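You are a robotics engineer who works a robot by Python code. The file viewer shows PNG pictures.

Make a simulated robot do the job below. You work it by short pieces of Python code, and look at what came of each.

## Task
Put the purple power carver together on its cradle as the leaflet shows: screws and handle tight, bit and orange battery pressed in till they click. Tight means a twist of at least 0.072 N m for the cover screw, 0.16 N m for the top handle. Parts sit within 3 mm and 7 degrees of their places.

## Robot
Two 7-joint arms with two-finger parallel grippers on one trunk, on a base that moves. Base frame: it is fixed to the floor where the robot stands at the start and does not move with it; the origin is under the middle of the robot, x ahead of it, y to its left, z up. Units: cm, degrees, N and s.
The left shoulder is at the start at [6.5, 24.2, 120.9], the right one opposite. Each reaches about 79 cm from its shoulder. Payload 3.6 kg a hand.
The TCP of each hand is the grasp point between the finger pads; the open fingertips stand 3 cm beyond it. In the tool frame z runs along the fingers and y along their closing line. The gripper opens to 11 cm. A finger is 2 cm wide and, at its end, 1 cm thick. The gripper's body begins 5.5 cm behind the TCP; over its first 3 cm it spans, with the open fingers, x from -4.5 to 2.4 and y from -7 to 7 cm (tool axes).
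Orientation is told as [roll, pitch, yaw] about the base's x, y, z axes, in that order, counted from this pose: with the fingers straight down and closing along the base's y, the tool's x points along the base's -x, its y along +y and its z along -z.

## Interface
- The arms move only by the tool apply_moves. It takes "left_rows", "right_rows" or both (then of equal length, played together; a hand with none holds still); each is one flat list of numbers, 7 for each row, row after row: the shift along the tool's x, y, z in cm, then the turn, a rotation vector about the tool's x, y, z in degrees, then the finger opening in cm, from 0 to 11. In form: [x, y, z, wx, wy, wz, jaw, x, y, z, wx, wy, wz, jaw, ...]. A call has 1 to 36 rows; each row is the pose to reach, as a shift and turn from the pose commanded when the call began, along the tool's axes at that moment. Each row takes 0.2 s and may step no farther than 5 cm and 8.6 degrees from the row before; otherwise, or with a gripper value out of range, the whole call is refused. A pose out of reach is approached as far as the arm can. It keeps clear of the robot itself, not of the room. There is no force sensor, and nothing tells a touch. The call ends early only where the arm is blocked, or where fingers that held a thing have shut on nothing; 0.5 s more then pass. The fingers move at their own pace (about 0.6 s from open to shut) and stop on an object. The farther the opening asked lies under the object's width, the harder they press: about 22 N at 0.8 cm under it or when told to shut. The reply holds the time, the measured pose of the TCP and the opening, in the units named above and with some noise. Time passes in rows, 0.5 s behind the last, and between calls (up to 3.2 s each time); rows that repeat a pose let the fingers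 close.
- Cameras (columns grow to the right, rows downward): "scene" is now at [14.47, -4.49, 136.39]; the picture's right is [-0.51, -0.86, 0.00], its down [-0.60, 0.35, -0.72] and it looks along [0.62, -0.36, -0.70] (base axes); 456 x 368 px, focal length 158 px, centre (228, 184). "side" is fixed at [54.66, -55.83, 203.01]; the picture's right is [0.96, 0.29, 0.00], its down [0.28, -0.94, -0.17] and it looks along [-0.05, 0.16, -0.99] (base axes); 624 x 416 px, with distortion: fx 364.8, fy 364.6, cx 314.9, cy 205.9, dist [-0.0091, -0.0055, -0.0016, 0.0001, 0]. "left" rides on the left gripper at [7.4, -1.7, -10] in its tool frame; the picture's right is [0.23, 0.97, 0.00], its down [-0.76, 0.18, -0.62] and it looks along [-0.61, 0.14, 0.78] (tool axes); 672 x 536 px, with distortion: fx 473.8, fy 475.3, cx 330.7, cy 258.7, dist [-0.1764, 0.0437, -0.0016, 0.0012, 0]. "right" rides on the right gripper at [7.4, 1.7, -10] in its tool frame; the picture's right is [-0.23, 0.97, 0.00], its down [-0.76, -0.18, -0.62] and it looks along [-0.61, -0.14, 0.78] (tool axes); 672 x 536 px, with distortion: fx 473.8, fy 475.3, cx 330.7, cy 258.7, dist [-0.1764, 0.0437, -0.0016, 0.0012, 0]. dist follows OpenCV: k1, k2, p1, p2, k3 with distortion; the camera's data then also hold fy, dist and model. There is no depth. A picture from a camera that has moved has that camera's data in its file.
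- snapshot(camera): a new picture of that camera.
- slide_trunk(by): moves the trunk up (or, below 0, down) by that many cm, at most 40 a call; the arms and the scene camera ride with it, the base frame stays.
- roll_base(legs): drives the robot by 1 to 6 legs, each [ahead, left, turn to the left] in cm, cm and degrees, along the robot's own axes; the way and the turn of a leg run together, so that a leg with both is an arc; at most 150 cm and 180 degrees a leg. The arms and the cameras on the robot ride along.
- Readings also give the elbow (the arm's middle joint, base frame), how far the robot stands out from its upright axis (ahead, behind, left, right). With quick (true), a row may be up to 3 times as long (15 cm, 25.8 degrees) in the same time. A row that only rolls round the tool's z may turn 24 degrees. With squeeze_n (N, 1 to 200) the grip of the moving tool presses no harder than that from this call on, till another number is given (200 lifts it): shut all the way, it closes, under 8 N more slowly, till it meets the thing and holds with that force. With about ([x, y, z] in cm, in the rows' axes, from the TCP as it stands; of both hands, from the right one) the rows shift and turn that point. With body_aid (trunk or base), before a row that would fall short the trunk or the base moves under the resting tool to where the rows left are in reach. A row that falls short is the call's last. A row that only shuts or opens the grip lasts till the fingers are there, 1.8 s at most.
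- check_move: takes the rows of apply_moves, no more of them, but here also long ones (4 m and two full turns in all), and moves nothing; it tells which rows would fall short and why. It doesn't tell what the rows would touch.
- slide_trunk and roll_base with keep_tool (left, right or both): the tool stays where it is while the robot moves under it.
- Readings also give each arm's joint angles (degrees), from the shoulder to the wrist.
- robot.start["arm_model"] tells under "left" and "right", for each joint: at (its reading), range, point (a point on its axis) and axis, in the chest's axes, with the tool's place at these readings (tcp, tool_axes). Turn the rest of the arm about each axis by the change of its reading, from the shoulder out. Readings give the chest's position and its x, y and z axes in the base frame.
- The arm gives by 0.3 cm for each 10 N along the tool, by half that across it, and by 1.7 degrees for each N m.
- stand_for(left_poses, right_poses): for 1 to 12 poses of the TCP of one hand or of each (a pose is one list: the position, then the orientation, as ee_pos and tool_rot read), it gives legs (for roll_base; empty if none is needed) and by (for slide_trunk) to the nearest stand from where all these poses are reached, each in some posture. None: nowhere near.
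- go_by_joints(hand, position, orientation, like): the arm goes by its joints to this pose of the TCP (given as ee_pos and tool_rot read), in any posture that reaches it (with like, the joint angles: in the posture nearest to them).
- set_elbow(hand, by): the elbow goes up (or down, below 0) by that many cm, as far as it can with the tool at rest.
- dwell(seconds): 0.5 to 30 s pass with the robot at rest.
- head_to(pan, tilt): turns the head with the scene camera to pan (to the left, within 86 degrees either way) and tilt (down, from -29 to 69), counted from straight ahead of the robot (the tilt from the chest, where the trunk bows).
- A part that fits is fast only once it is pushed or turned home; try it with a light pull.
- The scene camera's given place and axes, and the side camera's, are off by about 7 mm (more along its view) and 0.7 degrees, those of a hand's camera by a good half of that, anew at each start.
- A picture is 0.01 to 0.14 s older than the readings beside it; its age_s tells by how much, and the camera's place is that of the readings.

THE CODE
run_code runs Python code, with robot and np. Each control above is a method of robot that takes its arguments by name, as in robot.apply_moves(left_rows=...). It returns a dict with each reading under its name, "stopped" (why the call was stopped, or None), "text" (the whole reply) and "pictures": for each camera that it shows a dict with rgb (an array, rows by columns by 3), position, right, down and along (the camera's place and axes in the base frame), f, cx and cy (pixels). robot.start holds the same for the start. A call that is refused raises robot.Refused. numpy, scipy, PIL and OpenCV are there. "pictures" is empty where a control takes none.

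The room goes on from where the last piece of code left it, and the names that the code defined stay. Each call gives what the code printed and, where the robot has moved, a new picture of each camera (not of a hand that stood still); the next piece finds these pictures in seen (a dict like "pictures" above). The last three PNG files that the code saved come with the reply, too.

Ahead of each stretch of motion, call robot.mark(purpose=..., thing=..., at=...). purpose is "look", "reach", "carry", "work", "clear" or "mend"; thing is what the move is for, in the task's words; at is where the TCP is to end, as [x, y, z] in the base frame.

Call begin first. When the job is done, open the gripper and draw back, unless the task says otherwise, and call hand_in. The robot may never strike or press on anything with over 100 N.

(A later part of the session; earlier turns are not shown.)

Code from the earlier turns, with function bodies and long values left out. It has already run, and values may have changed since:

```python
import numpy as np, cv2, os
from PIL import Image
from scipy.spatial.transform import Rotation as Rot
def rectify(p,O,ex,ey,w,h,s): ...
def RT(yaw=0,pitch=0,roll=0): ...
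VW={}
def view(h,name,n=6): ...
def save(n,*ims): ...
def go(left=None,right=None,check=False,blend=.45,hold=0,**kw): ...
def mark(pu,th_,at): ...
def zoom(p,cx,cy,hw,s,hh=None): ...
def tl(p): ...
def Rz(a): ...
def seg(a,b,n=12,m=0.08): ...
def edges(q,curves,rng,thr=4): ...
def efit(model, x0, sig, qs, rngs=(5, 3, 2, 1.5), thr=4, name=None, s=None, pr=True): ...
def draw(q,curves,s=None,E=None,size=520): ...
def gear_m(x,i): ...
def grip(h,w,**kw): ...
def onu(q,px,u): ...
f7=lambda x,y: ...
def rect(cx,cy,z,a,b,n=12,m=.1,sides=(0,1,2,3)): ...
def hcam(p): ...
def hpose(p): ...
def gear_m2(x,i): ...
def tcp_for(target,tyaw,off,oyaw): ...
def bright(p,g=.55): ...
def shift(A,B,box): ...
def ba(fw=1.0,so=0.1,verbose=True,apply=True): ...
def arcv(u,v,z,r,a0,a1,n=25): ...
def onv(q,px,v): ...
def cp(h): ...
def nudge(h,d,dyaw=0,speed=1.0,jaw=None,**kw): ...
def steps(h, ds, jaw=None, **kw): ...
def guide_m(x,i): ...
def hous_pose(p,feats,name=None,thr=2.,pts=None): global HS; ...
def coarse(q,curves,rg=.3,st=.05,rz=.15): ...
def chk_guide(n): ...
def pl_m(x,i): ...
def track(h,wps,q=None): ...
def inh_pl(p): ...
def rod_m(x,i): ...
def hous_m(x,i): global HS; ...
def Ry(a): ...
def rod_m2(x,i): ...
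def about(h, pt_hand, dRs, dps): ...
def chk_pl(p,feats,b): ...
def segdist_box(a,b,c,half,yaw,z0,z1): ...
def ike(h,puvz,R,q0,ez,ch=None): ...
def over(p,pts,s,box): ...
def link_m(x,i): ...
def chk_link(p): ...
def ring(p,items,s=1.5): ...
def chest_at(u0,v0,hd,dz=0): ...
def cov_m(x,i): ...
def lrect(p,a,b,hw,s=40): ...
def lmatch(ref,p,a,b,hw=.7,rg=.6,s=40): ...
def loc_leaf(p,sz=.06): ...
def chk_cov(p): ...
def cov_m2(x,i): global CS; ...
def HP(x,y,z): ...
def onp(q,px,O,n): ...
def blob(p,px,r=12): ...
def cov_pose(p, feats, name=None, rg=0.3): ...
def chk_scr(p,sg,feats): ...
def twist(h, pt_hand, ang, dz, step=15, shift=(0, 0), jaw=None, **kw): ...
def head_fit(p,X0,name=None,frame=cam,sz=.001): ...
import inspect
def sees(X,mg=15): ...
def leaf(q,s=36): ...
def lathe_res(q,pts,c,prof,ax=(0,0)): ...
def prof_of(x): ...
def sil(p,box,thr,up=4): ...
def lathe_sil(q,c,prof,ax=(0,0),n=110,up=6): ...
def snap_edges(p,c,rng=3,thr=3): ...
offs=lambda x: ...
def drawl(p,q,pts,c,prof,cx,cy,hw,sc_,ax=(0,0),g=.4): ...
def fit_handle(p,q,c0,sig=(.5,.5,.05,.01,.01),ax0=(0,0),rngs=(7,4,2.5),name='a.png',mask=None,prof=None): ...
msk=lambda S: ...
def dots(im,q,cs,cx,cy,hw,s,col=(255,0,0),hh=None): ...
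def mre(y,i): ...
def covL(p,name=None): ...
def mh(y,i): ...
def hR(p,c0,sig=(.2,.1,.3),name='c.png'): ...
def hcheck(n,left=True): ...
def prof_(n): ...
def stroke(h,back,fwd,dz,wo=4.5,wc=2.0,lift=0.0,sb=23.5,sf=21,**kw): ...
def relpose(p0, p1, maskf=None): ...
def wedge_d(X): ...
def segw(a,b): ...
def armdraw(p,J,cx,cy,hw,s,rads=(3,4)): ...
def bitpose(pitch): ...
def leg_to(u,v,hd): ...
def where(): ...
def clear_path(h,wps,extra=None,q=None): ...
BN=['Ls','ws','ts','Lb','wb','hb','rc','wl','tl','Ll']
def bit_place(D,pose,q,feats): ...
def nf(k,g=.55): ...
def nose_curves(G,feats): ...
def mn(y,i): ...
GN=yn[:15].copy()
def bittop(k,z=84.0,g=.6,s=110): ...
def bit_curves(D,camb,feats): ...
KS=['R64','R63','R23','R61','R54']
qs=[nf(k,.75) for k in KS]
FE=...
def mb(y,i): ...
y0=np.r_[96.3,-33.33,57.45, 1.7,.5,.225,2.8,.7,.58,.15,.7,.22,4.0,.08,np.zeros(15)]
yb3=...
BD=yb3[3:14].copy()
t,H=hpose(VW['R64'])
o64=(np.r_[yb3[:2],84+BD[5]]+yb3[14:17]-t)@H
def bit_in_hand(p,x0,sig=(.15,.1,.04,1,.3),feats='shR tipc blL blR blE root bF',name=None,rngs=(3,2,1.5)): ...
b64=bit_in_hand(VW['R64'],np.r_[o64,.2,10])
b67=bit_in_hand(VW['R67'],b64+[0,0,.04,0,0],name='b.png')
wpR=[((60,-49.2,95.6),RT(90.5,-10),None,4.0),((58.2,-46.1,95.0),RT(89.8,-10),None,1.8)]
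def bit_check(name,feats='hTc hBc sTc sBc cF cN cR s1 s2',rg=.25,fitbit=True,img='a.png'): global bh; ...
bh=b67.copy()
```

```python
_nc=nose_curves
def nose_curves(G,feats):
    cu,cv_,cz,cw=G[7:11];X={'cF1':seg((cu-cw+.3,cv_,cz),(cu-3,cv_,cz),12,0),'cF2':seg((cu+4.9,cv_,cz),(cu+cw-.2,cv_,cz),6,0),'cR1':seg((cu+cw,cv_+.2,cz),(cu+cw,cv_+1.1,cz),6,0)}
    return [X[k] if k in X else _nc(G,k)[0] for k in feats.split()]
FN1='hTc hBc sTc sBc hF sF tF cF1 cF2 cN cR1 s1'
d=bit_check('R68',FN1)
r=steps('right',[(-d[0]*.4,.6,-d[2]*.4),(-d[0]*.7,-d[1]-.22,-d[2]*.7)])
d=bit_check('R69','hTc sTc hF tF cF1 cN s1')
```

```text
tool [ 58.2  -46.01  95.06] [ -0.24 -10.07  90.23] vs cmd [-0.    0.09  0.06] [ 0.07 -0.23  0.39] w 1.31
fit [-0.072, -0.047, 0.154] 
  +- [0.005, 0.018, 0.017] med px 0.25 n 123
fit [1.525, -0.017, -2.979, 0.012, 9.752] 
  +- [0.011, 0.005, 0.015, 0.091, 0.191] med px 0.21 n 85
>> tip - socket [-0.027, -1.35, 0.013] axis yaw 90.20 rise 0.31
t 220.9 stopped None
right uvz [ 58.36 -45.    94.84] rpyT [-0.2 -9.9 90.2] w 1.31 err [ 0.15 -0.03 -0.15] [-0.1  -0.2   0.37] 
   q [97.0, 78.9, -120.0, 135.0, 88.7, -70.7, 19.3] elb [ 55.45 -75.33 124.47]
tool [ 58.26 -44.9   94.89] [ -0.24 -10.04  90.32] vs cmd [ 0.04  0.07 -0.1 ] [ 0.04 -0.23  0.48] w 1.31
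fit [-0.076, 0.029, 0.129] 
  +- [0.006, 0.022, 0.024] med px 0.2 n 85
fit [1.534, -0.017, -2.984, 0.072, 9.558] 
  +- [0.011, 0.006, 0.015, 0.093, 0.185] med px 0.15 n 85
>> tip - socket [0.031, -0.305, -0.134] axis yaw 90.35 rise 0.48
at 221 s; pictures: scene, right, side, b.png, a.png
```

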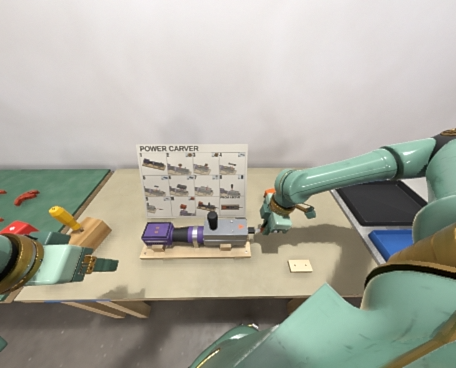

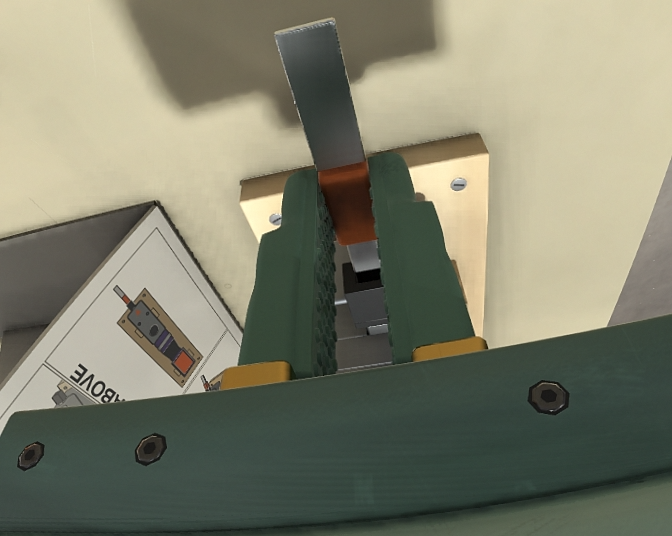

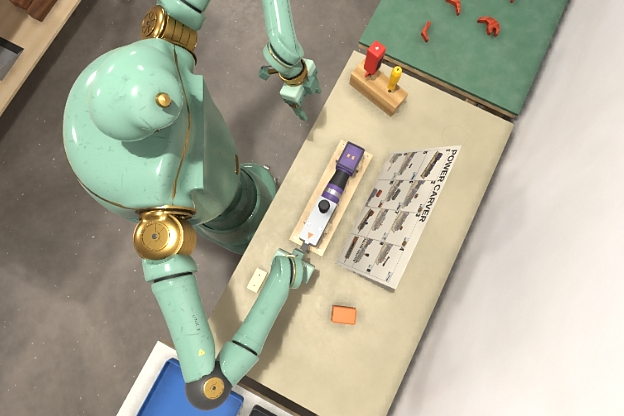

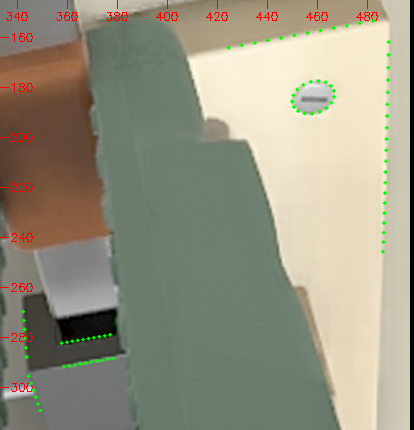

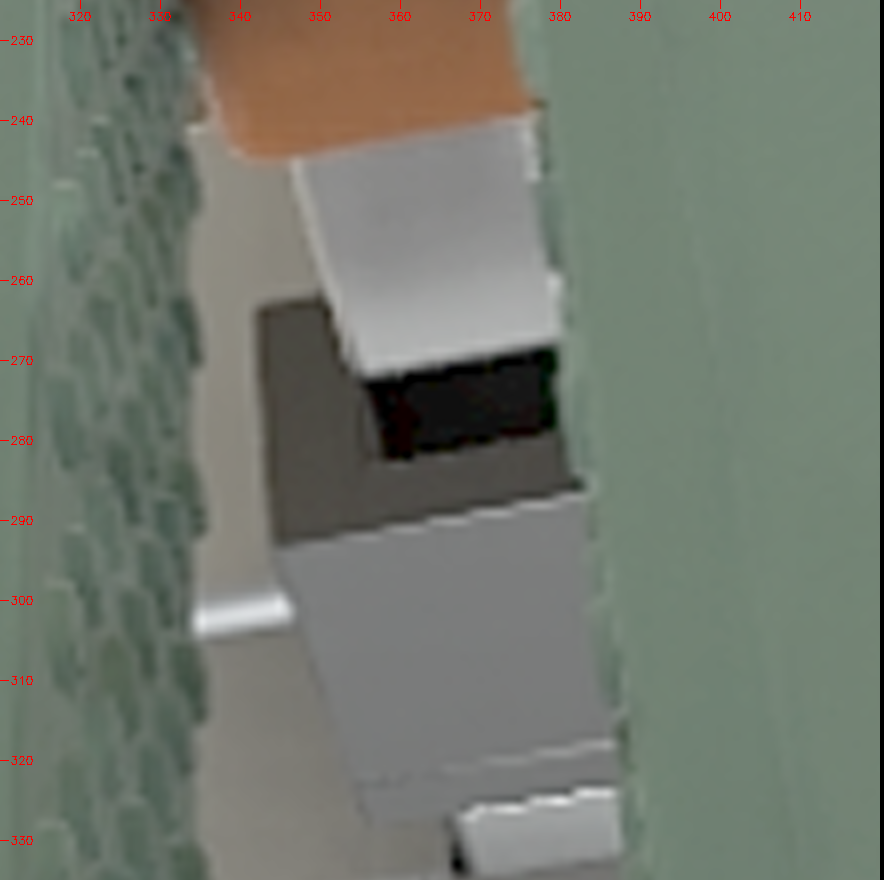

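```python
r=steps('right',[(-.02,.17,.11)])
bh=b67.copy();d=bit_check('R70','hTc sTc hF tF cF1 cN s1',fitbit=False)
```

```text
t 221.4 stopped None
right uvz [ 58.39 -44.76  95.06] rpyT [ -0.2 -10.   90.2] w 1.31 err [ 0.19  0.04 -0.04] [ 0.   -0.2   0.37] 
   q [97.1, 78.5, -119.8, 135.0, 89.1, -70.9, 19.6] elb [ 55.64 -75.1  124.54]
tool [ 58.29 -44.74  94.99] [ -0.19 -10.06  90.23] vs cmd [ 0.09  0.06 -0.11] [ 0.06 -0.18  0.4 ] w 1.31
fit [-0.05, -0.042, 0.083] 
  +- [0.005, 0.02, 0.022] med px 0.22 n 85
>> tip - socket [0.042, -0.092, 0.024] axis yaw 90.24 rise 0.20
at 221 s; pictures: scene, side, b.png, a.png
```

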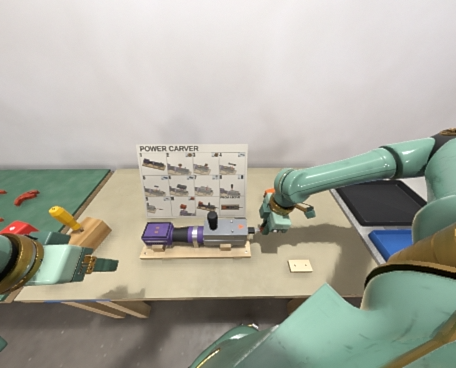

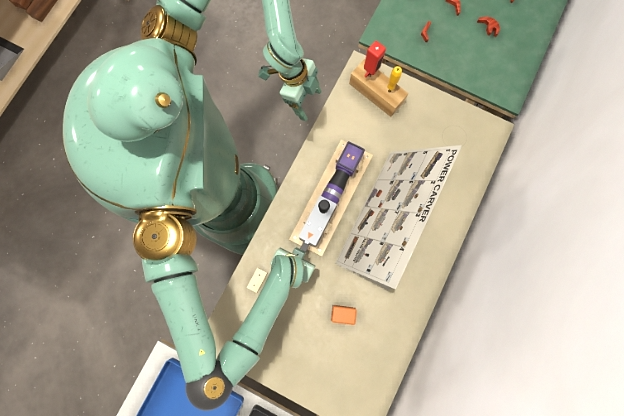

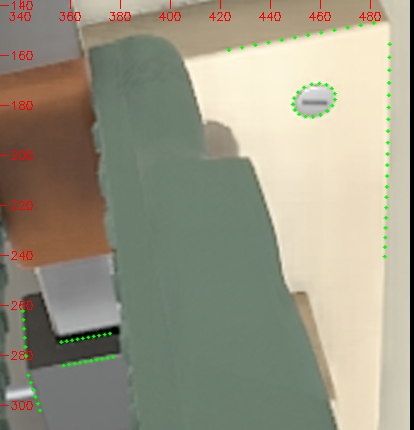

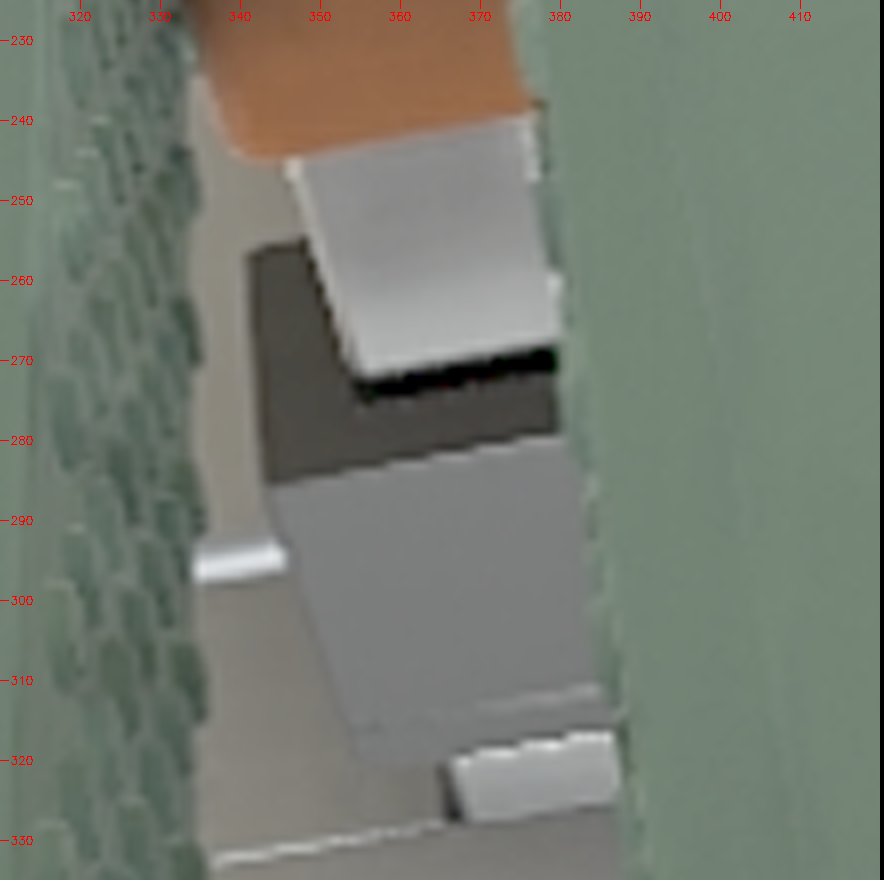

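```python
mark('work','bit',cp('right')+[0,1.8,0])
r=steps('right',[(-.04,.04,-.01),(-.045,.22,-.015),(-.045,.5,-.015)])
d=bit_check('R71','hTc hF tF cF1 cN s1',fitbit='blL blR blE root bF')
```

```text
t 222.4 stopped None
right uvz [ 58.24 -44.39  94.98] rpyT [-0.2 -9.9 90.2] w 1.31 err [ 0.09 -0.09 -0.11] [-0.1  -0.2   0.37] 
   q [100.5, 77.1, -123.9, 134.9, 88.3, -69.6, 20.6] elb [ 56.14 -74.43 125.07]
tool [ 58.12 -44.45  94.94] [ -0.26 -10.04  90.26] vs cmd [-0.03 -0.15 -0.14] [ 0.04 -0.25  0.42] w 1.31
fit [-0.111, -0.049, 0.065] 
  +- [0.007, 0.023, 0.027] med px 0.17 n 70
fit [1.539, -0.019, -2.981, 0.015, 9.394] 
  +- [0.014, 0.021, 0.015, 0.302, 0.295] med px 0.26 n 65
>> tip - socket [-0.057, 0.226, -0.012] axis yaw 90.24 rise 0.64
at 222 s; pictures: scene, right, side, b.png, a.png
```

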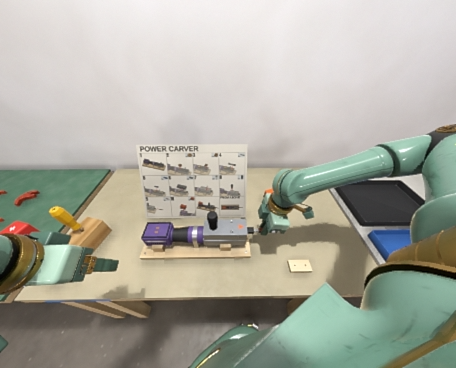

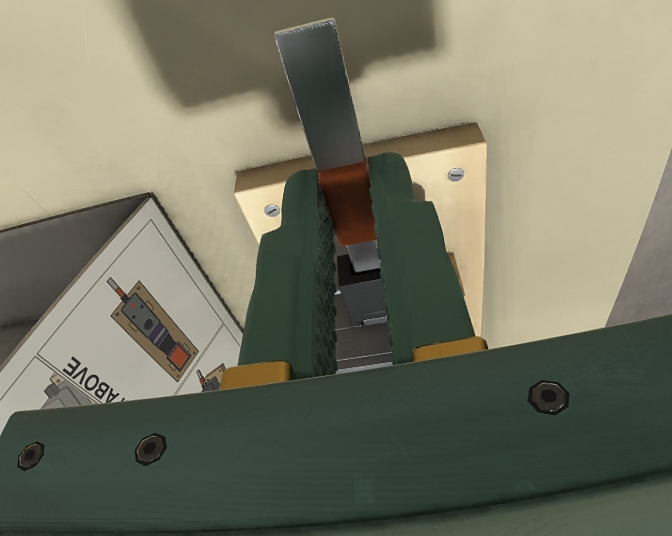

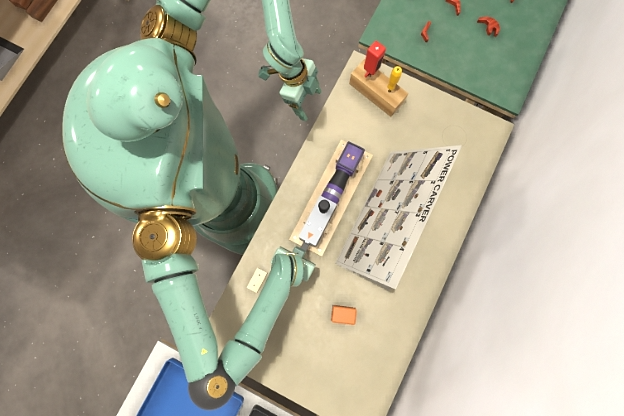

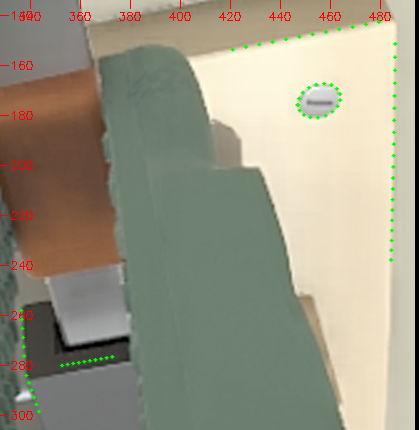

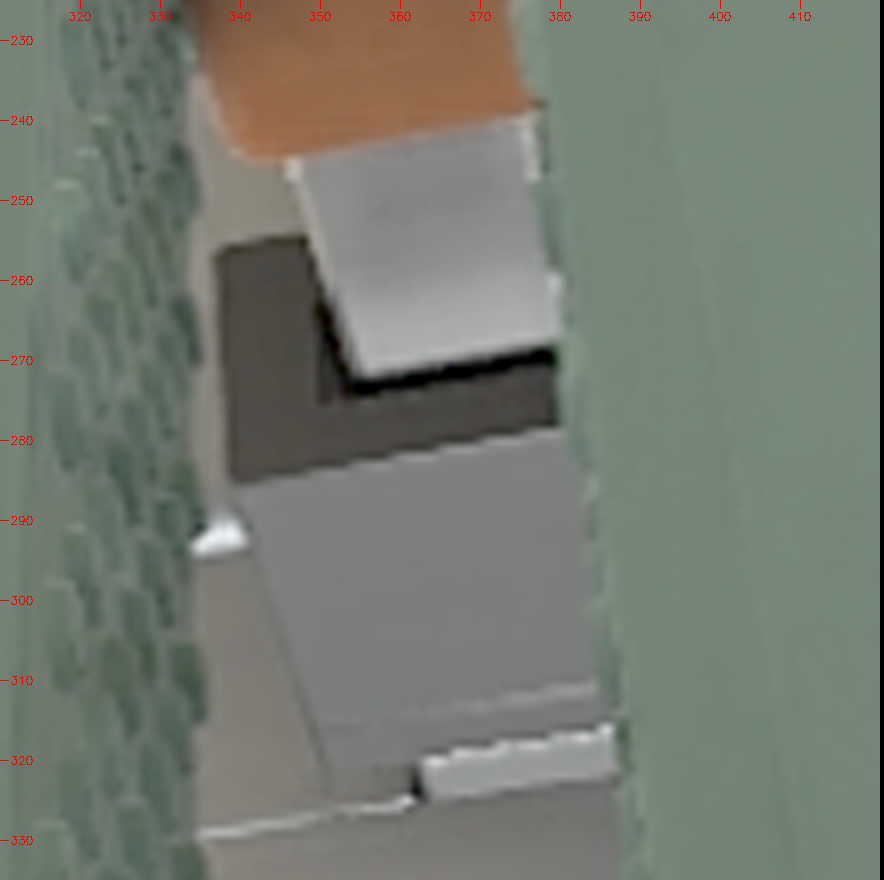

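```python
def head_check(name,feats='hTc sTc hF tF hB1',new=True,fitbit='shR tipc blL blR blE root bF',img='a.png'):
    global bh
    p=view('right',name,10) if new else VW[name];tl(p);q=nf(name)
    m=lambda y,i:[c+y for c in nose_curves(GN,'cF1 cF2 cN cR1 s1 s2')]+[seg((58.0,-38.17,94.62),(58.6,-38.17,94.62),8,0)+y][:0]
    y=efit(m,coarse(q,m(np.zeros(3),0),rg=.25,rz=.225),[.2]*3,[q],rngs=(2.5,2,1.5),thr=2,pr=False)
    mh_=lambda z,i:[c+y+z for c in nose_curves(GN,feats)]
    z=efit(mh_,coarse(q,mh_(np.zeros(3),0),rg=.5,rz=.001),[.2,.3,.02],[q],rngs=(2.5,2,1.5),thr=2,name='b.png',s=6,pr=False)
    if fitbit: bh=bit_in_hand(p,b67,sig=(.1,.05,.02,.5,.5),feats=fitbit)
    t,H=hpose(p);Rb=Rz(bh[3])@Rot.from_rotvec([0,np.radians(bh[4]),0]).as_matrix();ax=H@Rb[:,0];tip=t+H@bh[:3]+ax*BD[0]
    print('>> cradle off',y.round(3),'head moved',z.round(3),'tip vs cradle',np.round(tip-GN[:3]-y,3),'tip - socket',np.round(tip-GN[:3]-y-z,3).tolist(),'yaw %.2f rise %.2f'%(np.degrees(np.arctan2(ax[1],ax[0])),np.degrees(ax[2])))
    save(img,zoom(bright(p,.5),365,275,60,8));return tip-GN[:3]-y-z
_nc2=nose_curves
def nose_curves(G,feats):
    u,v,z,hw,hh=G[:5];X={'hB1':seg((u+.7,v,z-hh),(u+.92,v,z-hh),4,0)}
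    return [X[k] if k in X else _nc2(G,k)[0] for k in feats.split()]
for k in('R69','R70','R71'): d=head_check(k,new=False)
```

```text
tool [ 58.26 -44.9   94.89] [ -0.24 -10.04  90.32] vs cmd [ 0.04  0.07 -0.1 ] [ 0.04 -0.23  0.48] w 1.31
fit [1.527, -0.016, -2.974, 0.078, 9.657] 
  +- [0.011, 0.006, 0.015, 0.093, 0.183] med px 0.16 n 85
>> cradle off [-0.08  0.04  0.12] head moved [-0.07 -0.53  0.  ] tip vs cradle [ 0.03 -0.32 -0.12] tip - socket [0.099, 0.208, -0.127] yaw 90.36 rise 0.39
tool [ 58.29 -44.74  94.99] [ -0.19 -10.06  90.23] vs cmd [ 0.09  0.06 -0.11] [ 0.06 -0.18  0.4 ] w 1.31
fit [1.53, -0.015, -2.977, 0.072, 9.604] 
  +- [0.011, 0.006, 0.015, 0.099, 0.185] med px 0.17 n 85
>> cradle off [-0.06 -0.01  0.05] head moved [ 0.01 -0.04 -0.  ] tip vs cradle [ 0.05 -0.12  0.05] tip - socket [0.039, -0.08, 0.057] yaw 90.27 rise 0.45
tool [ 58.12 -44.45  94.94] [ -0.26 -10.04  90.26] vs cmd [-0.03 -0.15 -0.14] [ 0.04 -0.25  0.42] w 1.31
fit [1.53, -0.011, -2.978, 0.132, 9.615] 
  +- [0.011, 0.007, 0.015, 0.107, 0.185] med px 0.21 n 85
>> cradle off [-0.11 -0.03  0.05] head moved [ 0.02  0.16 -0.  ] tip vs cradle [-0.07  0.2  -0.  ] tip - socket [-0.085, 0.041, 0.001] yaw 90.35 rise 0.42
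at 222 s; pictures: b.png, a.png
```

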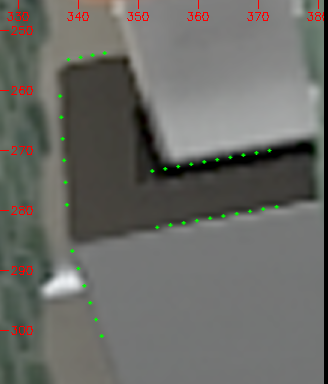

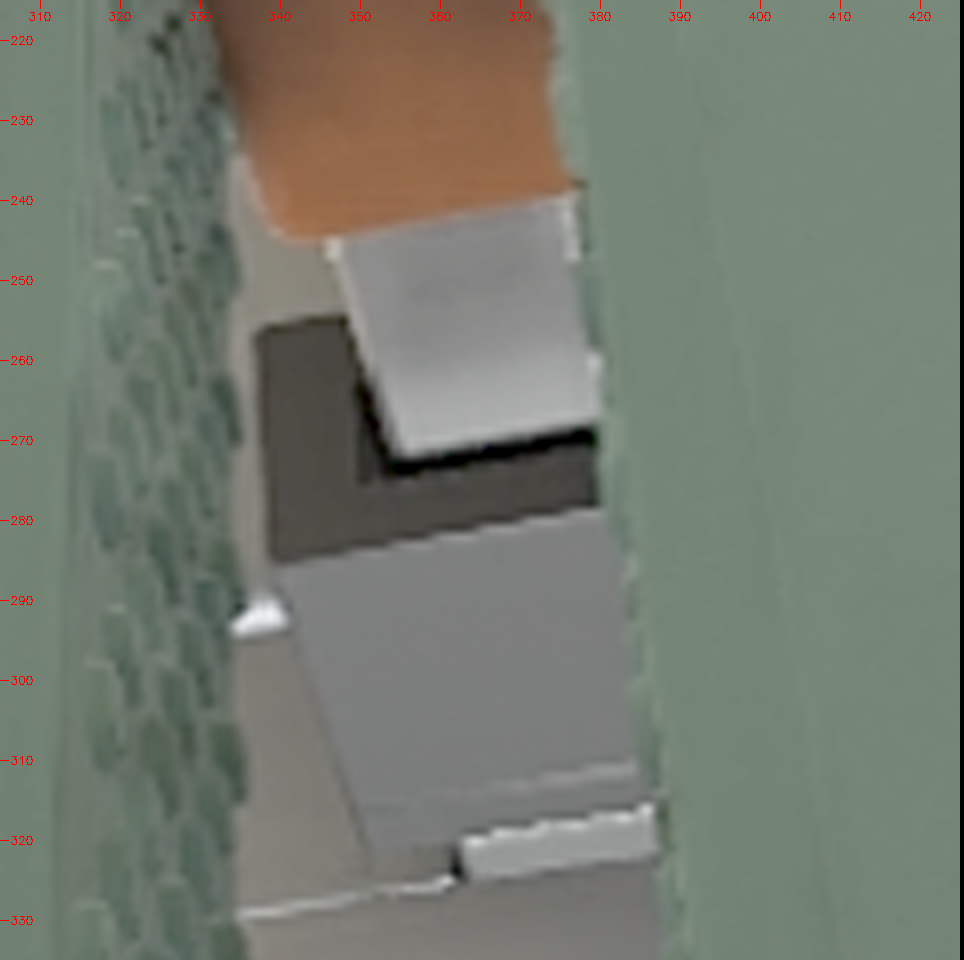

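```python
r=steps('right',[(.03,-.1,.015),(.075,-.1,.025)])
d=head_check('R72',feats='hTc hF tF hB1',fitbit='shR blL blR blE root bF')
```

```text
t 223.1 stopped None
right uvz [ 58.22 -44.46  94.99] rpyT [ -0.2 -10.   90.2] w 1.31 err [-0.01 -0.06 -0.12] [ 0.   -0.2   0.37] 
   q [100.4, 77.2, -123.8, 134.9, 88.4, -69.5, 20.3] elb [ 56.14 -74.22 124.86]
tool [ 58.38 -44.55  95.05] [ -0.23 -10.08  90.16] vs cmd [ 0.15 -0.15 -0.06] [ 0.08 -0.22  0.32] w 1.31
fit [1.538, -0.007, -2.981, 0.192, 9.431] 
  +- [0.014, 0.008, 0.015, 0.129, 0.293] med px 0.28 n 75
>> cradle off [ 0.09 -0.1   0.15] head moved [-0.06 -0.37 -0.  ] tip vs cradle [-0.02  0.19  0.01] tip - socket [0.043, 0.559, 0.019] yaw 90.31 rise 0.65
at 223 s; pictures: scene, side, b.png, a.png
```

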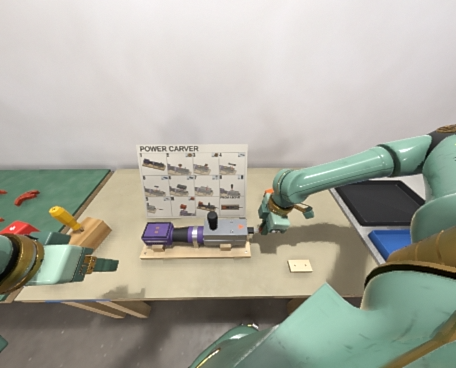

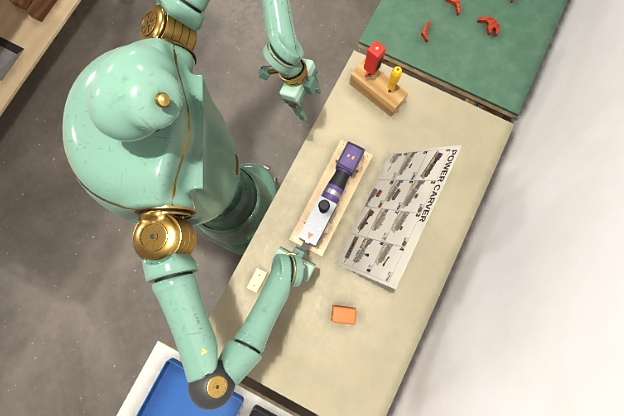

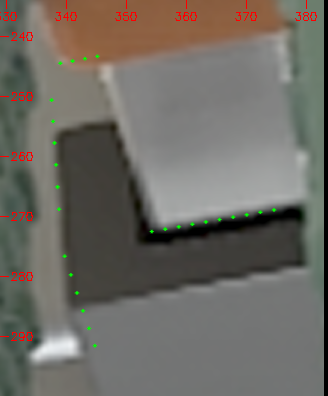

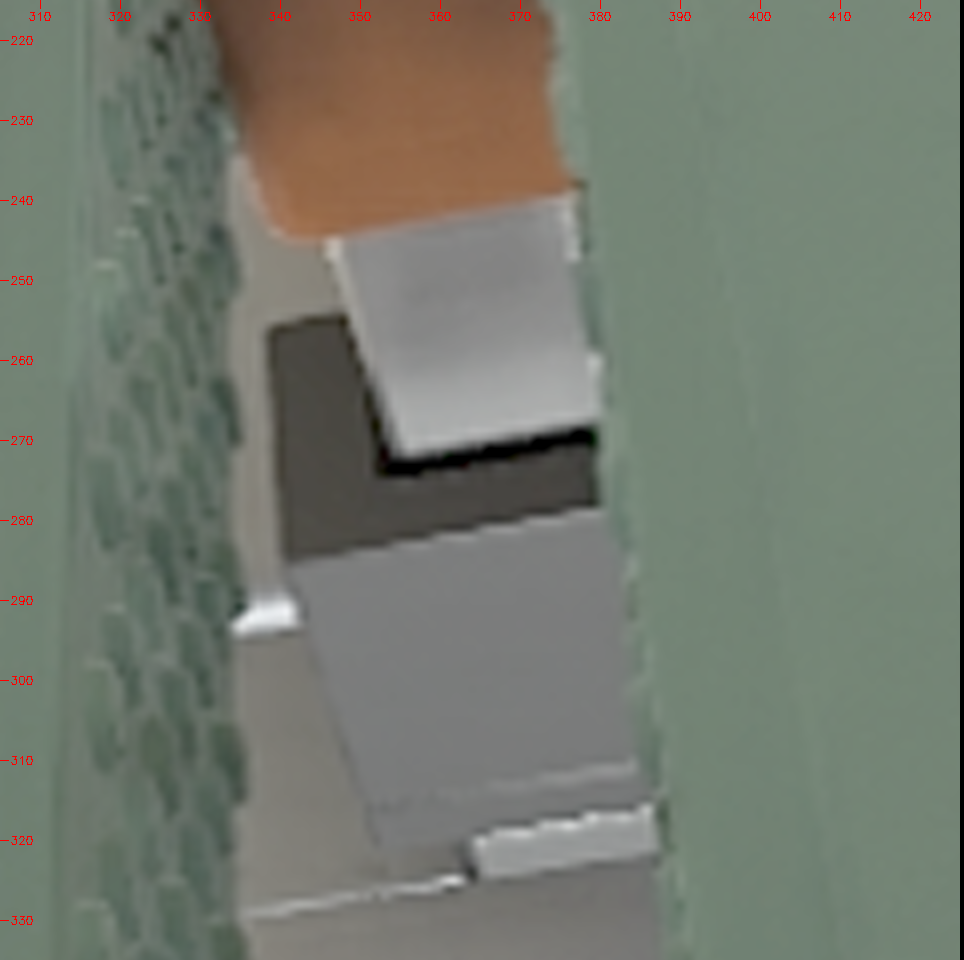

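```python
src=inspect.getsource(head_check).replace("coarse(q,mh_(np.zeros(3),0),rg=.5,rz=.001)","HZ+coarse(q,mh_(HZ,0),rg=.1,rz=.001)");exec(src);HZ=np.array([0,.18,0])
r=steps('right',[(.015,0,.07),(.02,.1,.08)])
d=head_check('R73',feats='hTc hF tF hB1',fitbit='shR blL blR blE root bF')
```

```text
t 223.8 stopped None
right uvz [ 58.29 -44.33  95.07] rpyT [-0.2 -9.9 90.2] w 1.31 err [ 0.04 -0.03 -0.12] [-0.1  -0.2   0.37] 
   q [100.6, 77.1, -123.6, 135.0, 88.7, -69.9, 20.7] elb [ 56.16 -74.25 124.78]
tool [ 58.18 -44.38  95.07] [ -0.15 -10.02  90.23] vs cmd [-0.07 -0.08 -0.12] [ 0.02 -0.14  0.4 ] w 1.31
fit [1.54, -0.007, -2.98, 0.204, 9.364] 
  +- [0.014, 0.01, 0.015, 0.141, 0.293] med px 0.31 n 75
>> cradle off [-0.12 -0.02  0.03] head moved [ 0.01  0.19 -0.  ] tip vs cradle [-0.02  0.27  0.16] tip - socket [-0.03, 0.08, 0.16] yaw 90.40 rise 0.65
at 224 s; pictures: scene, side, b.png, a.png
```

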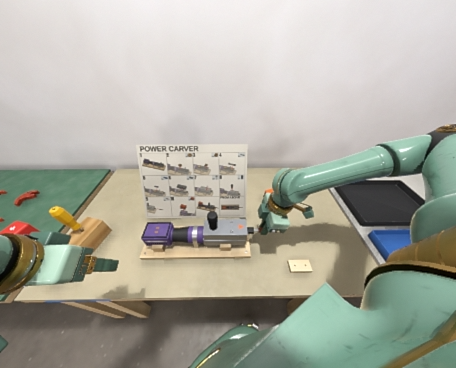

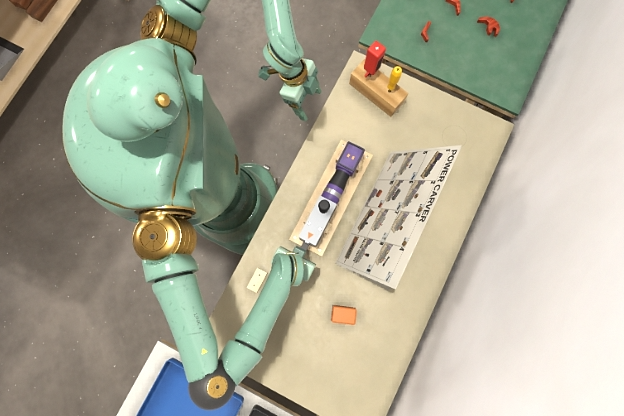

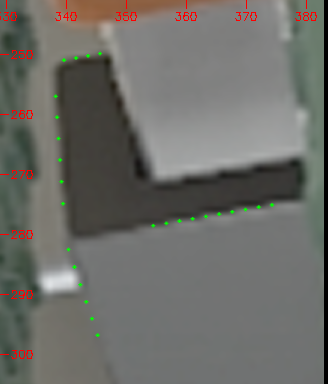

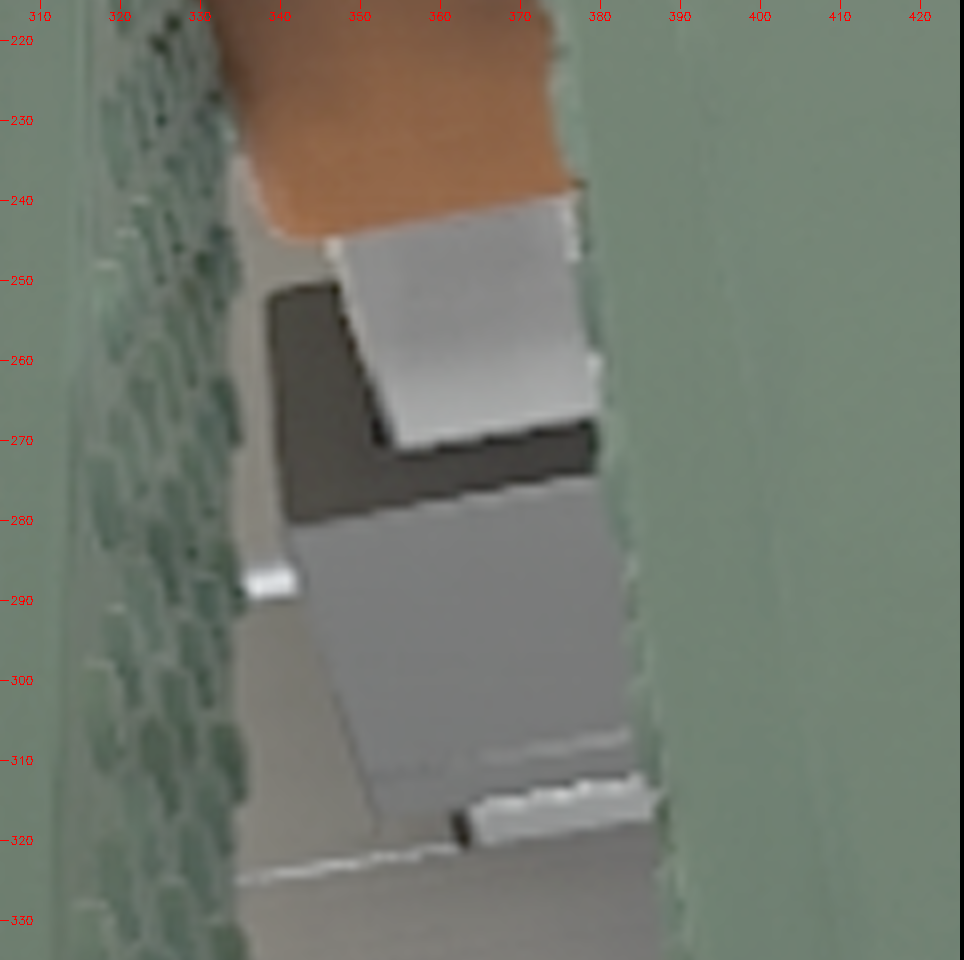

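```python
r=steps('right',[(.005,.15,-.025),(.01,.42,-.035)])
d=head_check('R74',feats='hTc hF tF',fitbit='blL blR blE root bF')
```

```text
t 224.5 stopped None
right uvz [ 58.26 -43.94  95.03] rpyT [ -0.2 -10.   89.6] w 1.31 err [-0.   -0.06 -0.13] [-0.   -0.2  -0.23] 
   q [100.3, 75.9, -123.4, 134.7, 88.5, -69.7, 22.1] elb [ 56.65 -73.88 124.88]
tool [ 58.24 -43.84  94.98] [ -0.12 -10.03  89.68] vs cmd [-0.02  0.04 -0.18] [ 0.03 -0.11 -0.14] w 1.31
fit [1.539, -0.019, -2.981, -0.017, 9.396] 
  +- [0.015, 0.022, 0.015, 0.311, 0.307] med px 0.34 n 65
>> cradle off [-0.04  0.11  0.  ] head moved [-0.02  0.15 -0.  ] tip vs cradle [0.01 0.68 0.08] tip - socket [0.034, 0.525, 0.083] yaw 89.65 rise 0.63
at 224 s; pictures: scene, right, side, b.png, a.png
```

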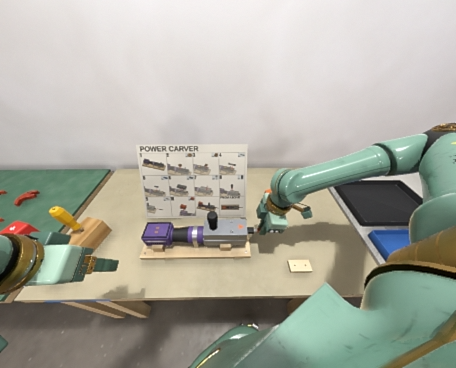

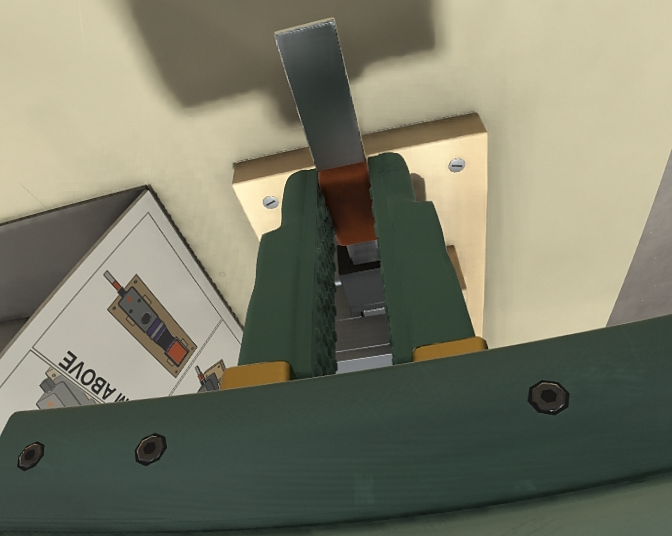

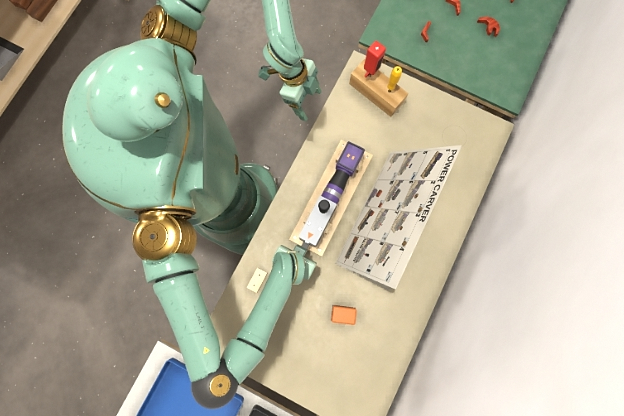

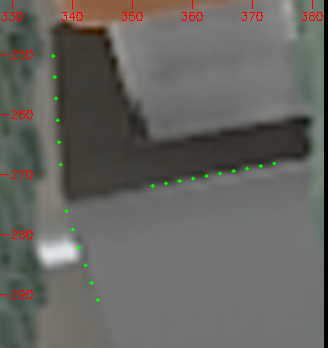

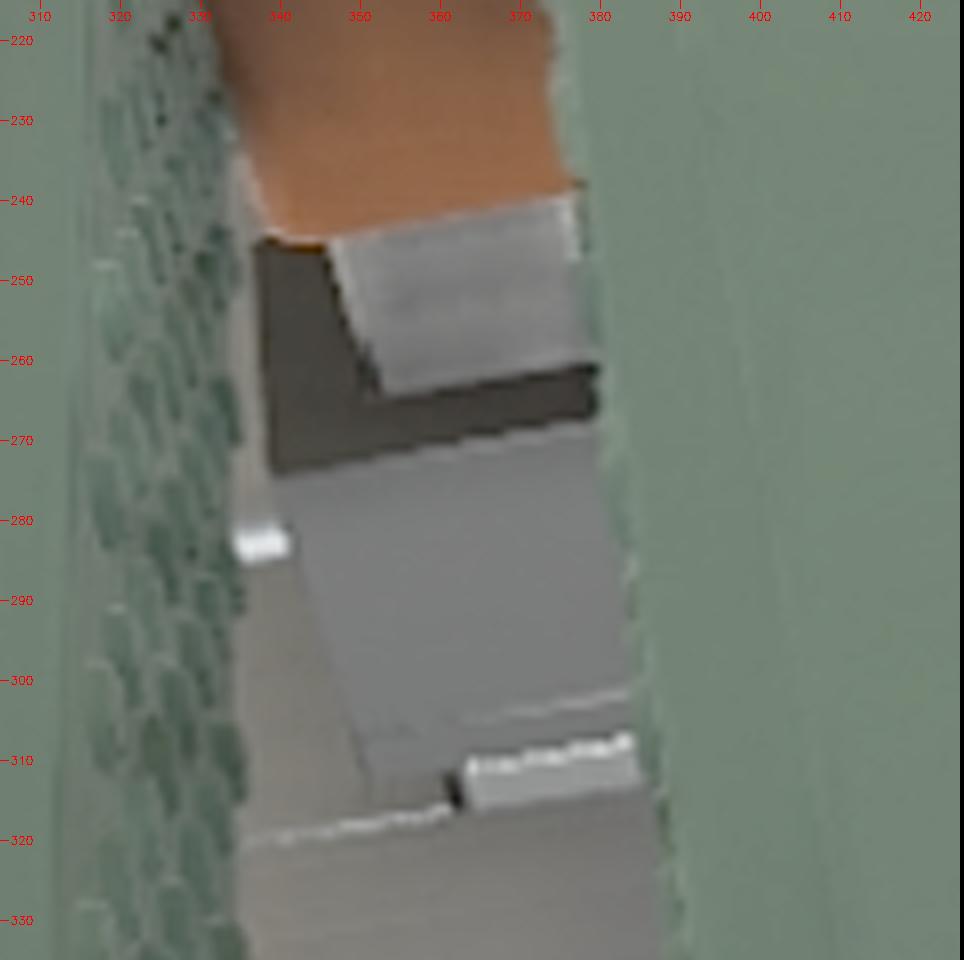

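```python
r=steps('right',[(0,.4,0),(0,.85,0),(0,1.15,0),(0,1.35,0),(0,1.5,0)])
def home_check(name):
    p=view('right',name,10);tl(p);q=nf(name)
    m=lambda y,i:[c+y for c in nose_curves(GN,'cF1 cF2 cN cR1 s1 s2')]
    y=efit(m,coarse(q,m(np.zeros(3),0),rg=.25,rz=.225),[.2]*3,[q],rngs=(2.5,2,1.5),thr=2,pr=False)
    b=bit_in_hand(p,bh,sig=(.3,.05,.03,1,2),feats='blL blR blE root bF',rngs=(6,3,2))
    t,H=hpose(p);Rb=Rz(b[3])@Rot.from_rotvec([0,np.radians(b[4]),0]).as_matrix();ax=H@Rb[:,0];fr=t+H@b[:3]
    print('>> block front vs first face pose',np.round(fr-GN[:3]-y,3),'TCP vs cmd (cradle-referred)',np.round(t-y-cp('right'),3))
    return p
p=home_check('R75');save('a.png',zoom(bright(VW['R74'],.5),355,255,45,6,95),zoom(bright(p,.5),355,255,45,6,95))
```

```text
t 225.9 stopped None
right uvz [ 58.42 -42.79  95.11] rpyT [-0.1 -9.5 89.7] w 1.31 err [ 0.16 -0.41 -0.05] [-0.5  -0.1  -0.12] 
   q [100.1, 72.4, -122.7, 133.8, 89.1, -70.2, 24.9] elb [ 57.64 -72.22 125.28]
tool [ 58.35 -42.7   95.13] [-0.06 -9.55 89.71] vs cmd [ 0.09 -0.32 -0.03] [-0.45 -0.05 -0.1 ] w 1.31
fit [1.598, -0.028, -3.01, 0.014, 8.073] 
  +- [0.019, 0.02, 0.02, 0.283, 0.423] med px 0.28 n 65
>> block front vs first face pose [0.08 0.3  0.1 ] TCP vs cmd (cradle-referred) [ 0.09 -0.29 -0.12]
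at 226 s; pictures: scene, right, side, a.png
```

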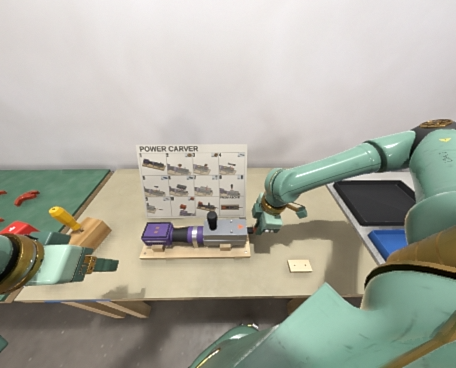

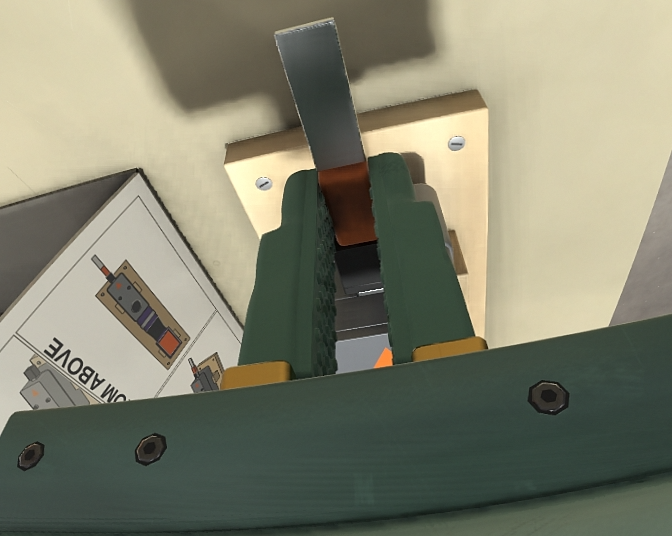

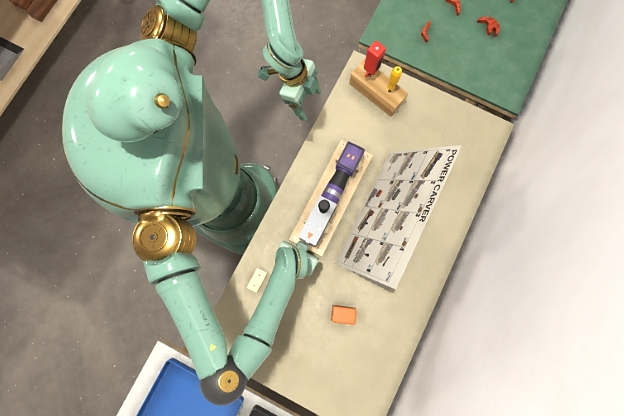

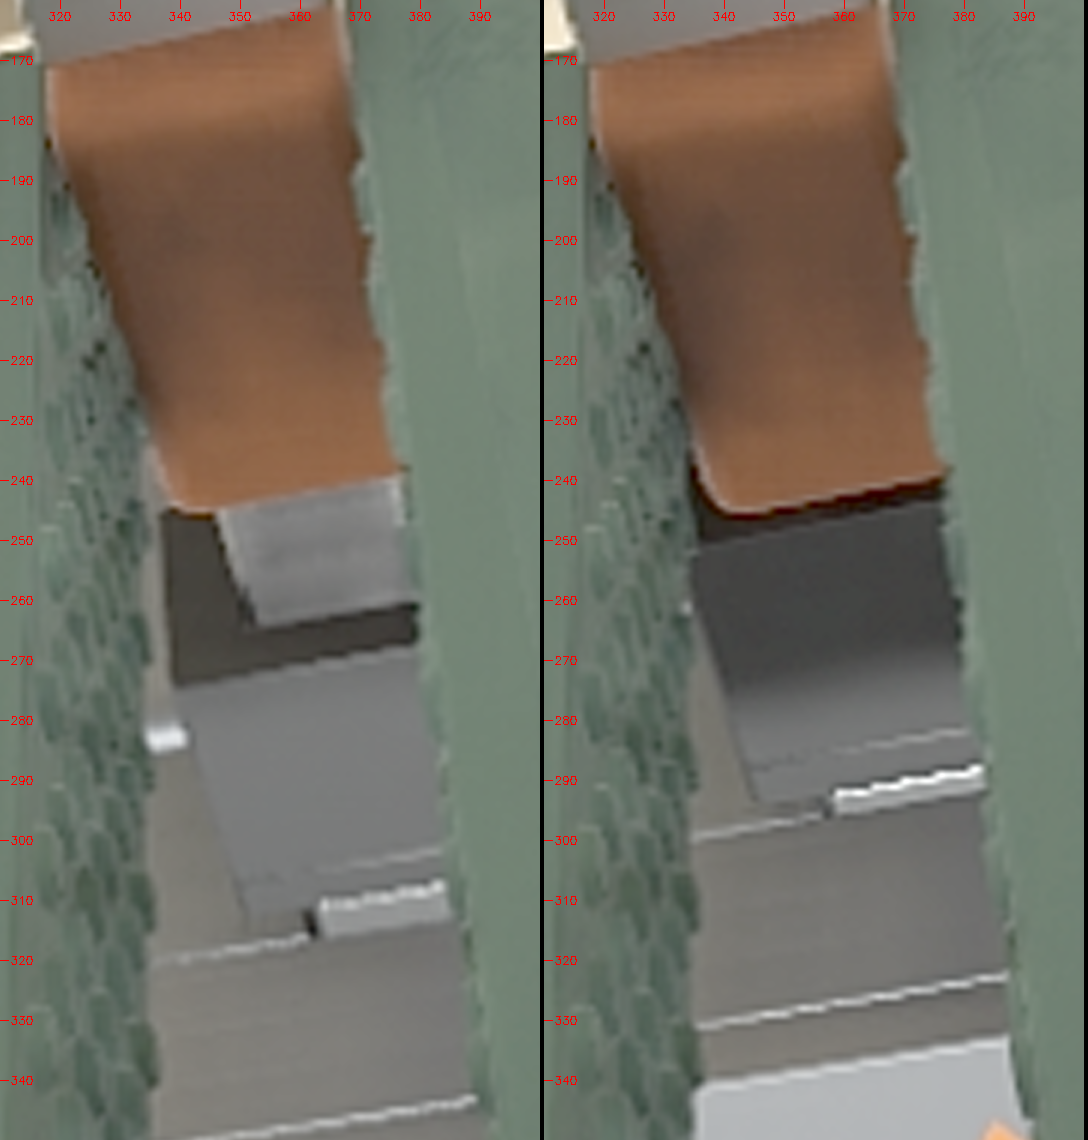

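```python
r=steps('right',[(.03,-.2,0),(.05,-.35,0),(.05,-.5,0),(.05,-.7,0),(.05,-.95,0),(.05,-1.25,0)],squeeze_n=4)
p=view('right','R76',10);tl(p);save('a.png',zoom(bright(VW['R75'],.5),355,255,45,5,105),zoom(bright(p,.5),355,255,45,5,105))
```

```text
t 227.5 stopped None
right uvz [ 58.44 -43.41  95.21] rpyT [  0.1 -10.4  89.9] w 1.39 err [0.13 0.22 0.05] [0.4  0.1  0.12] 
   q [100.0, 75.2, -122.7, 134.3, 89.1, -69.4, 22.0] elb [ 56.79 -73.47 124.9 ]
tool [ 58.31 -43.36  95.13] [  0.09 -10.36  89.82] vs cmd [ 0.    0.27 -0.02] [0.36 0.09 0.04] w 1.39
at 227 s; pictures: scene, right, side, a.png
```

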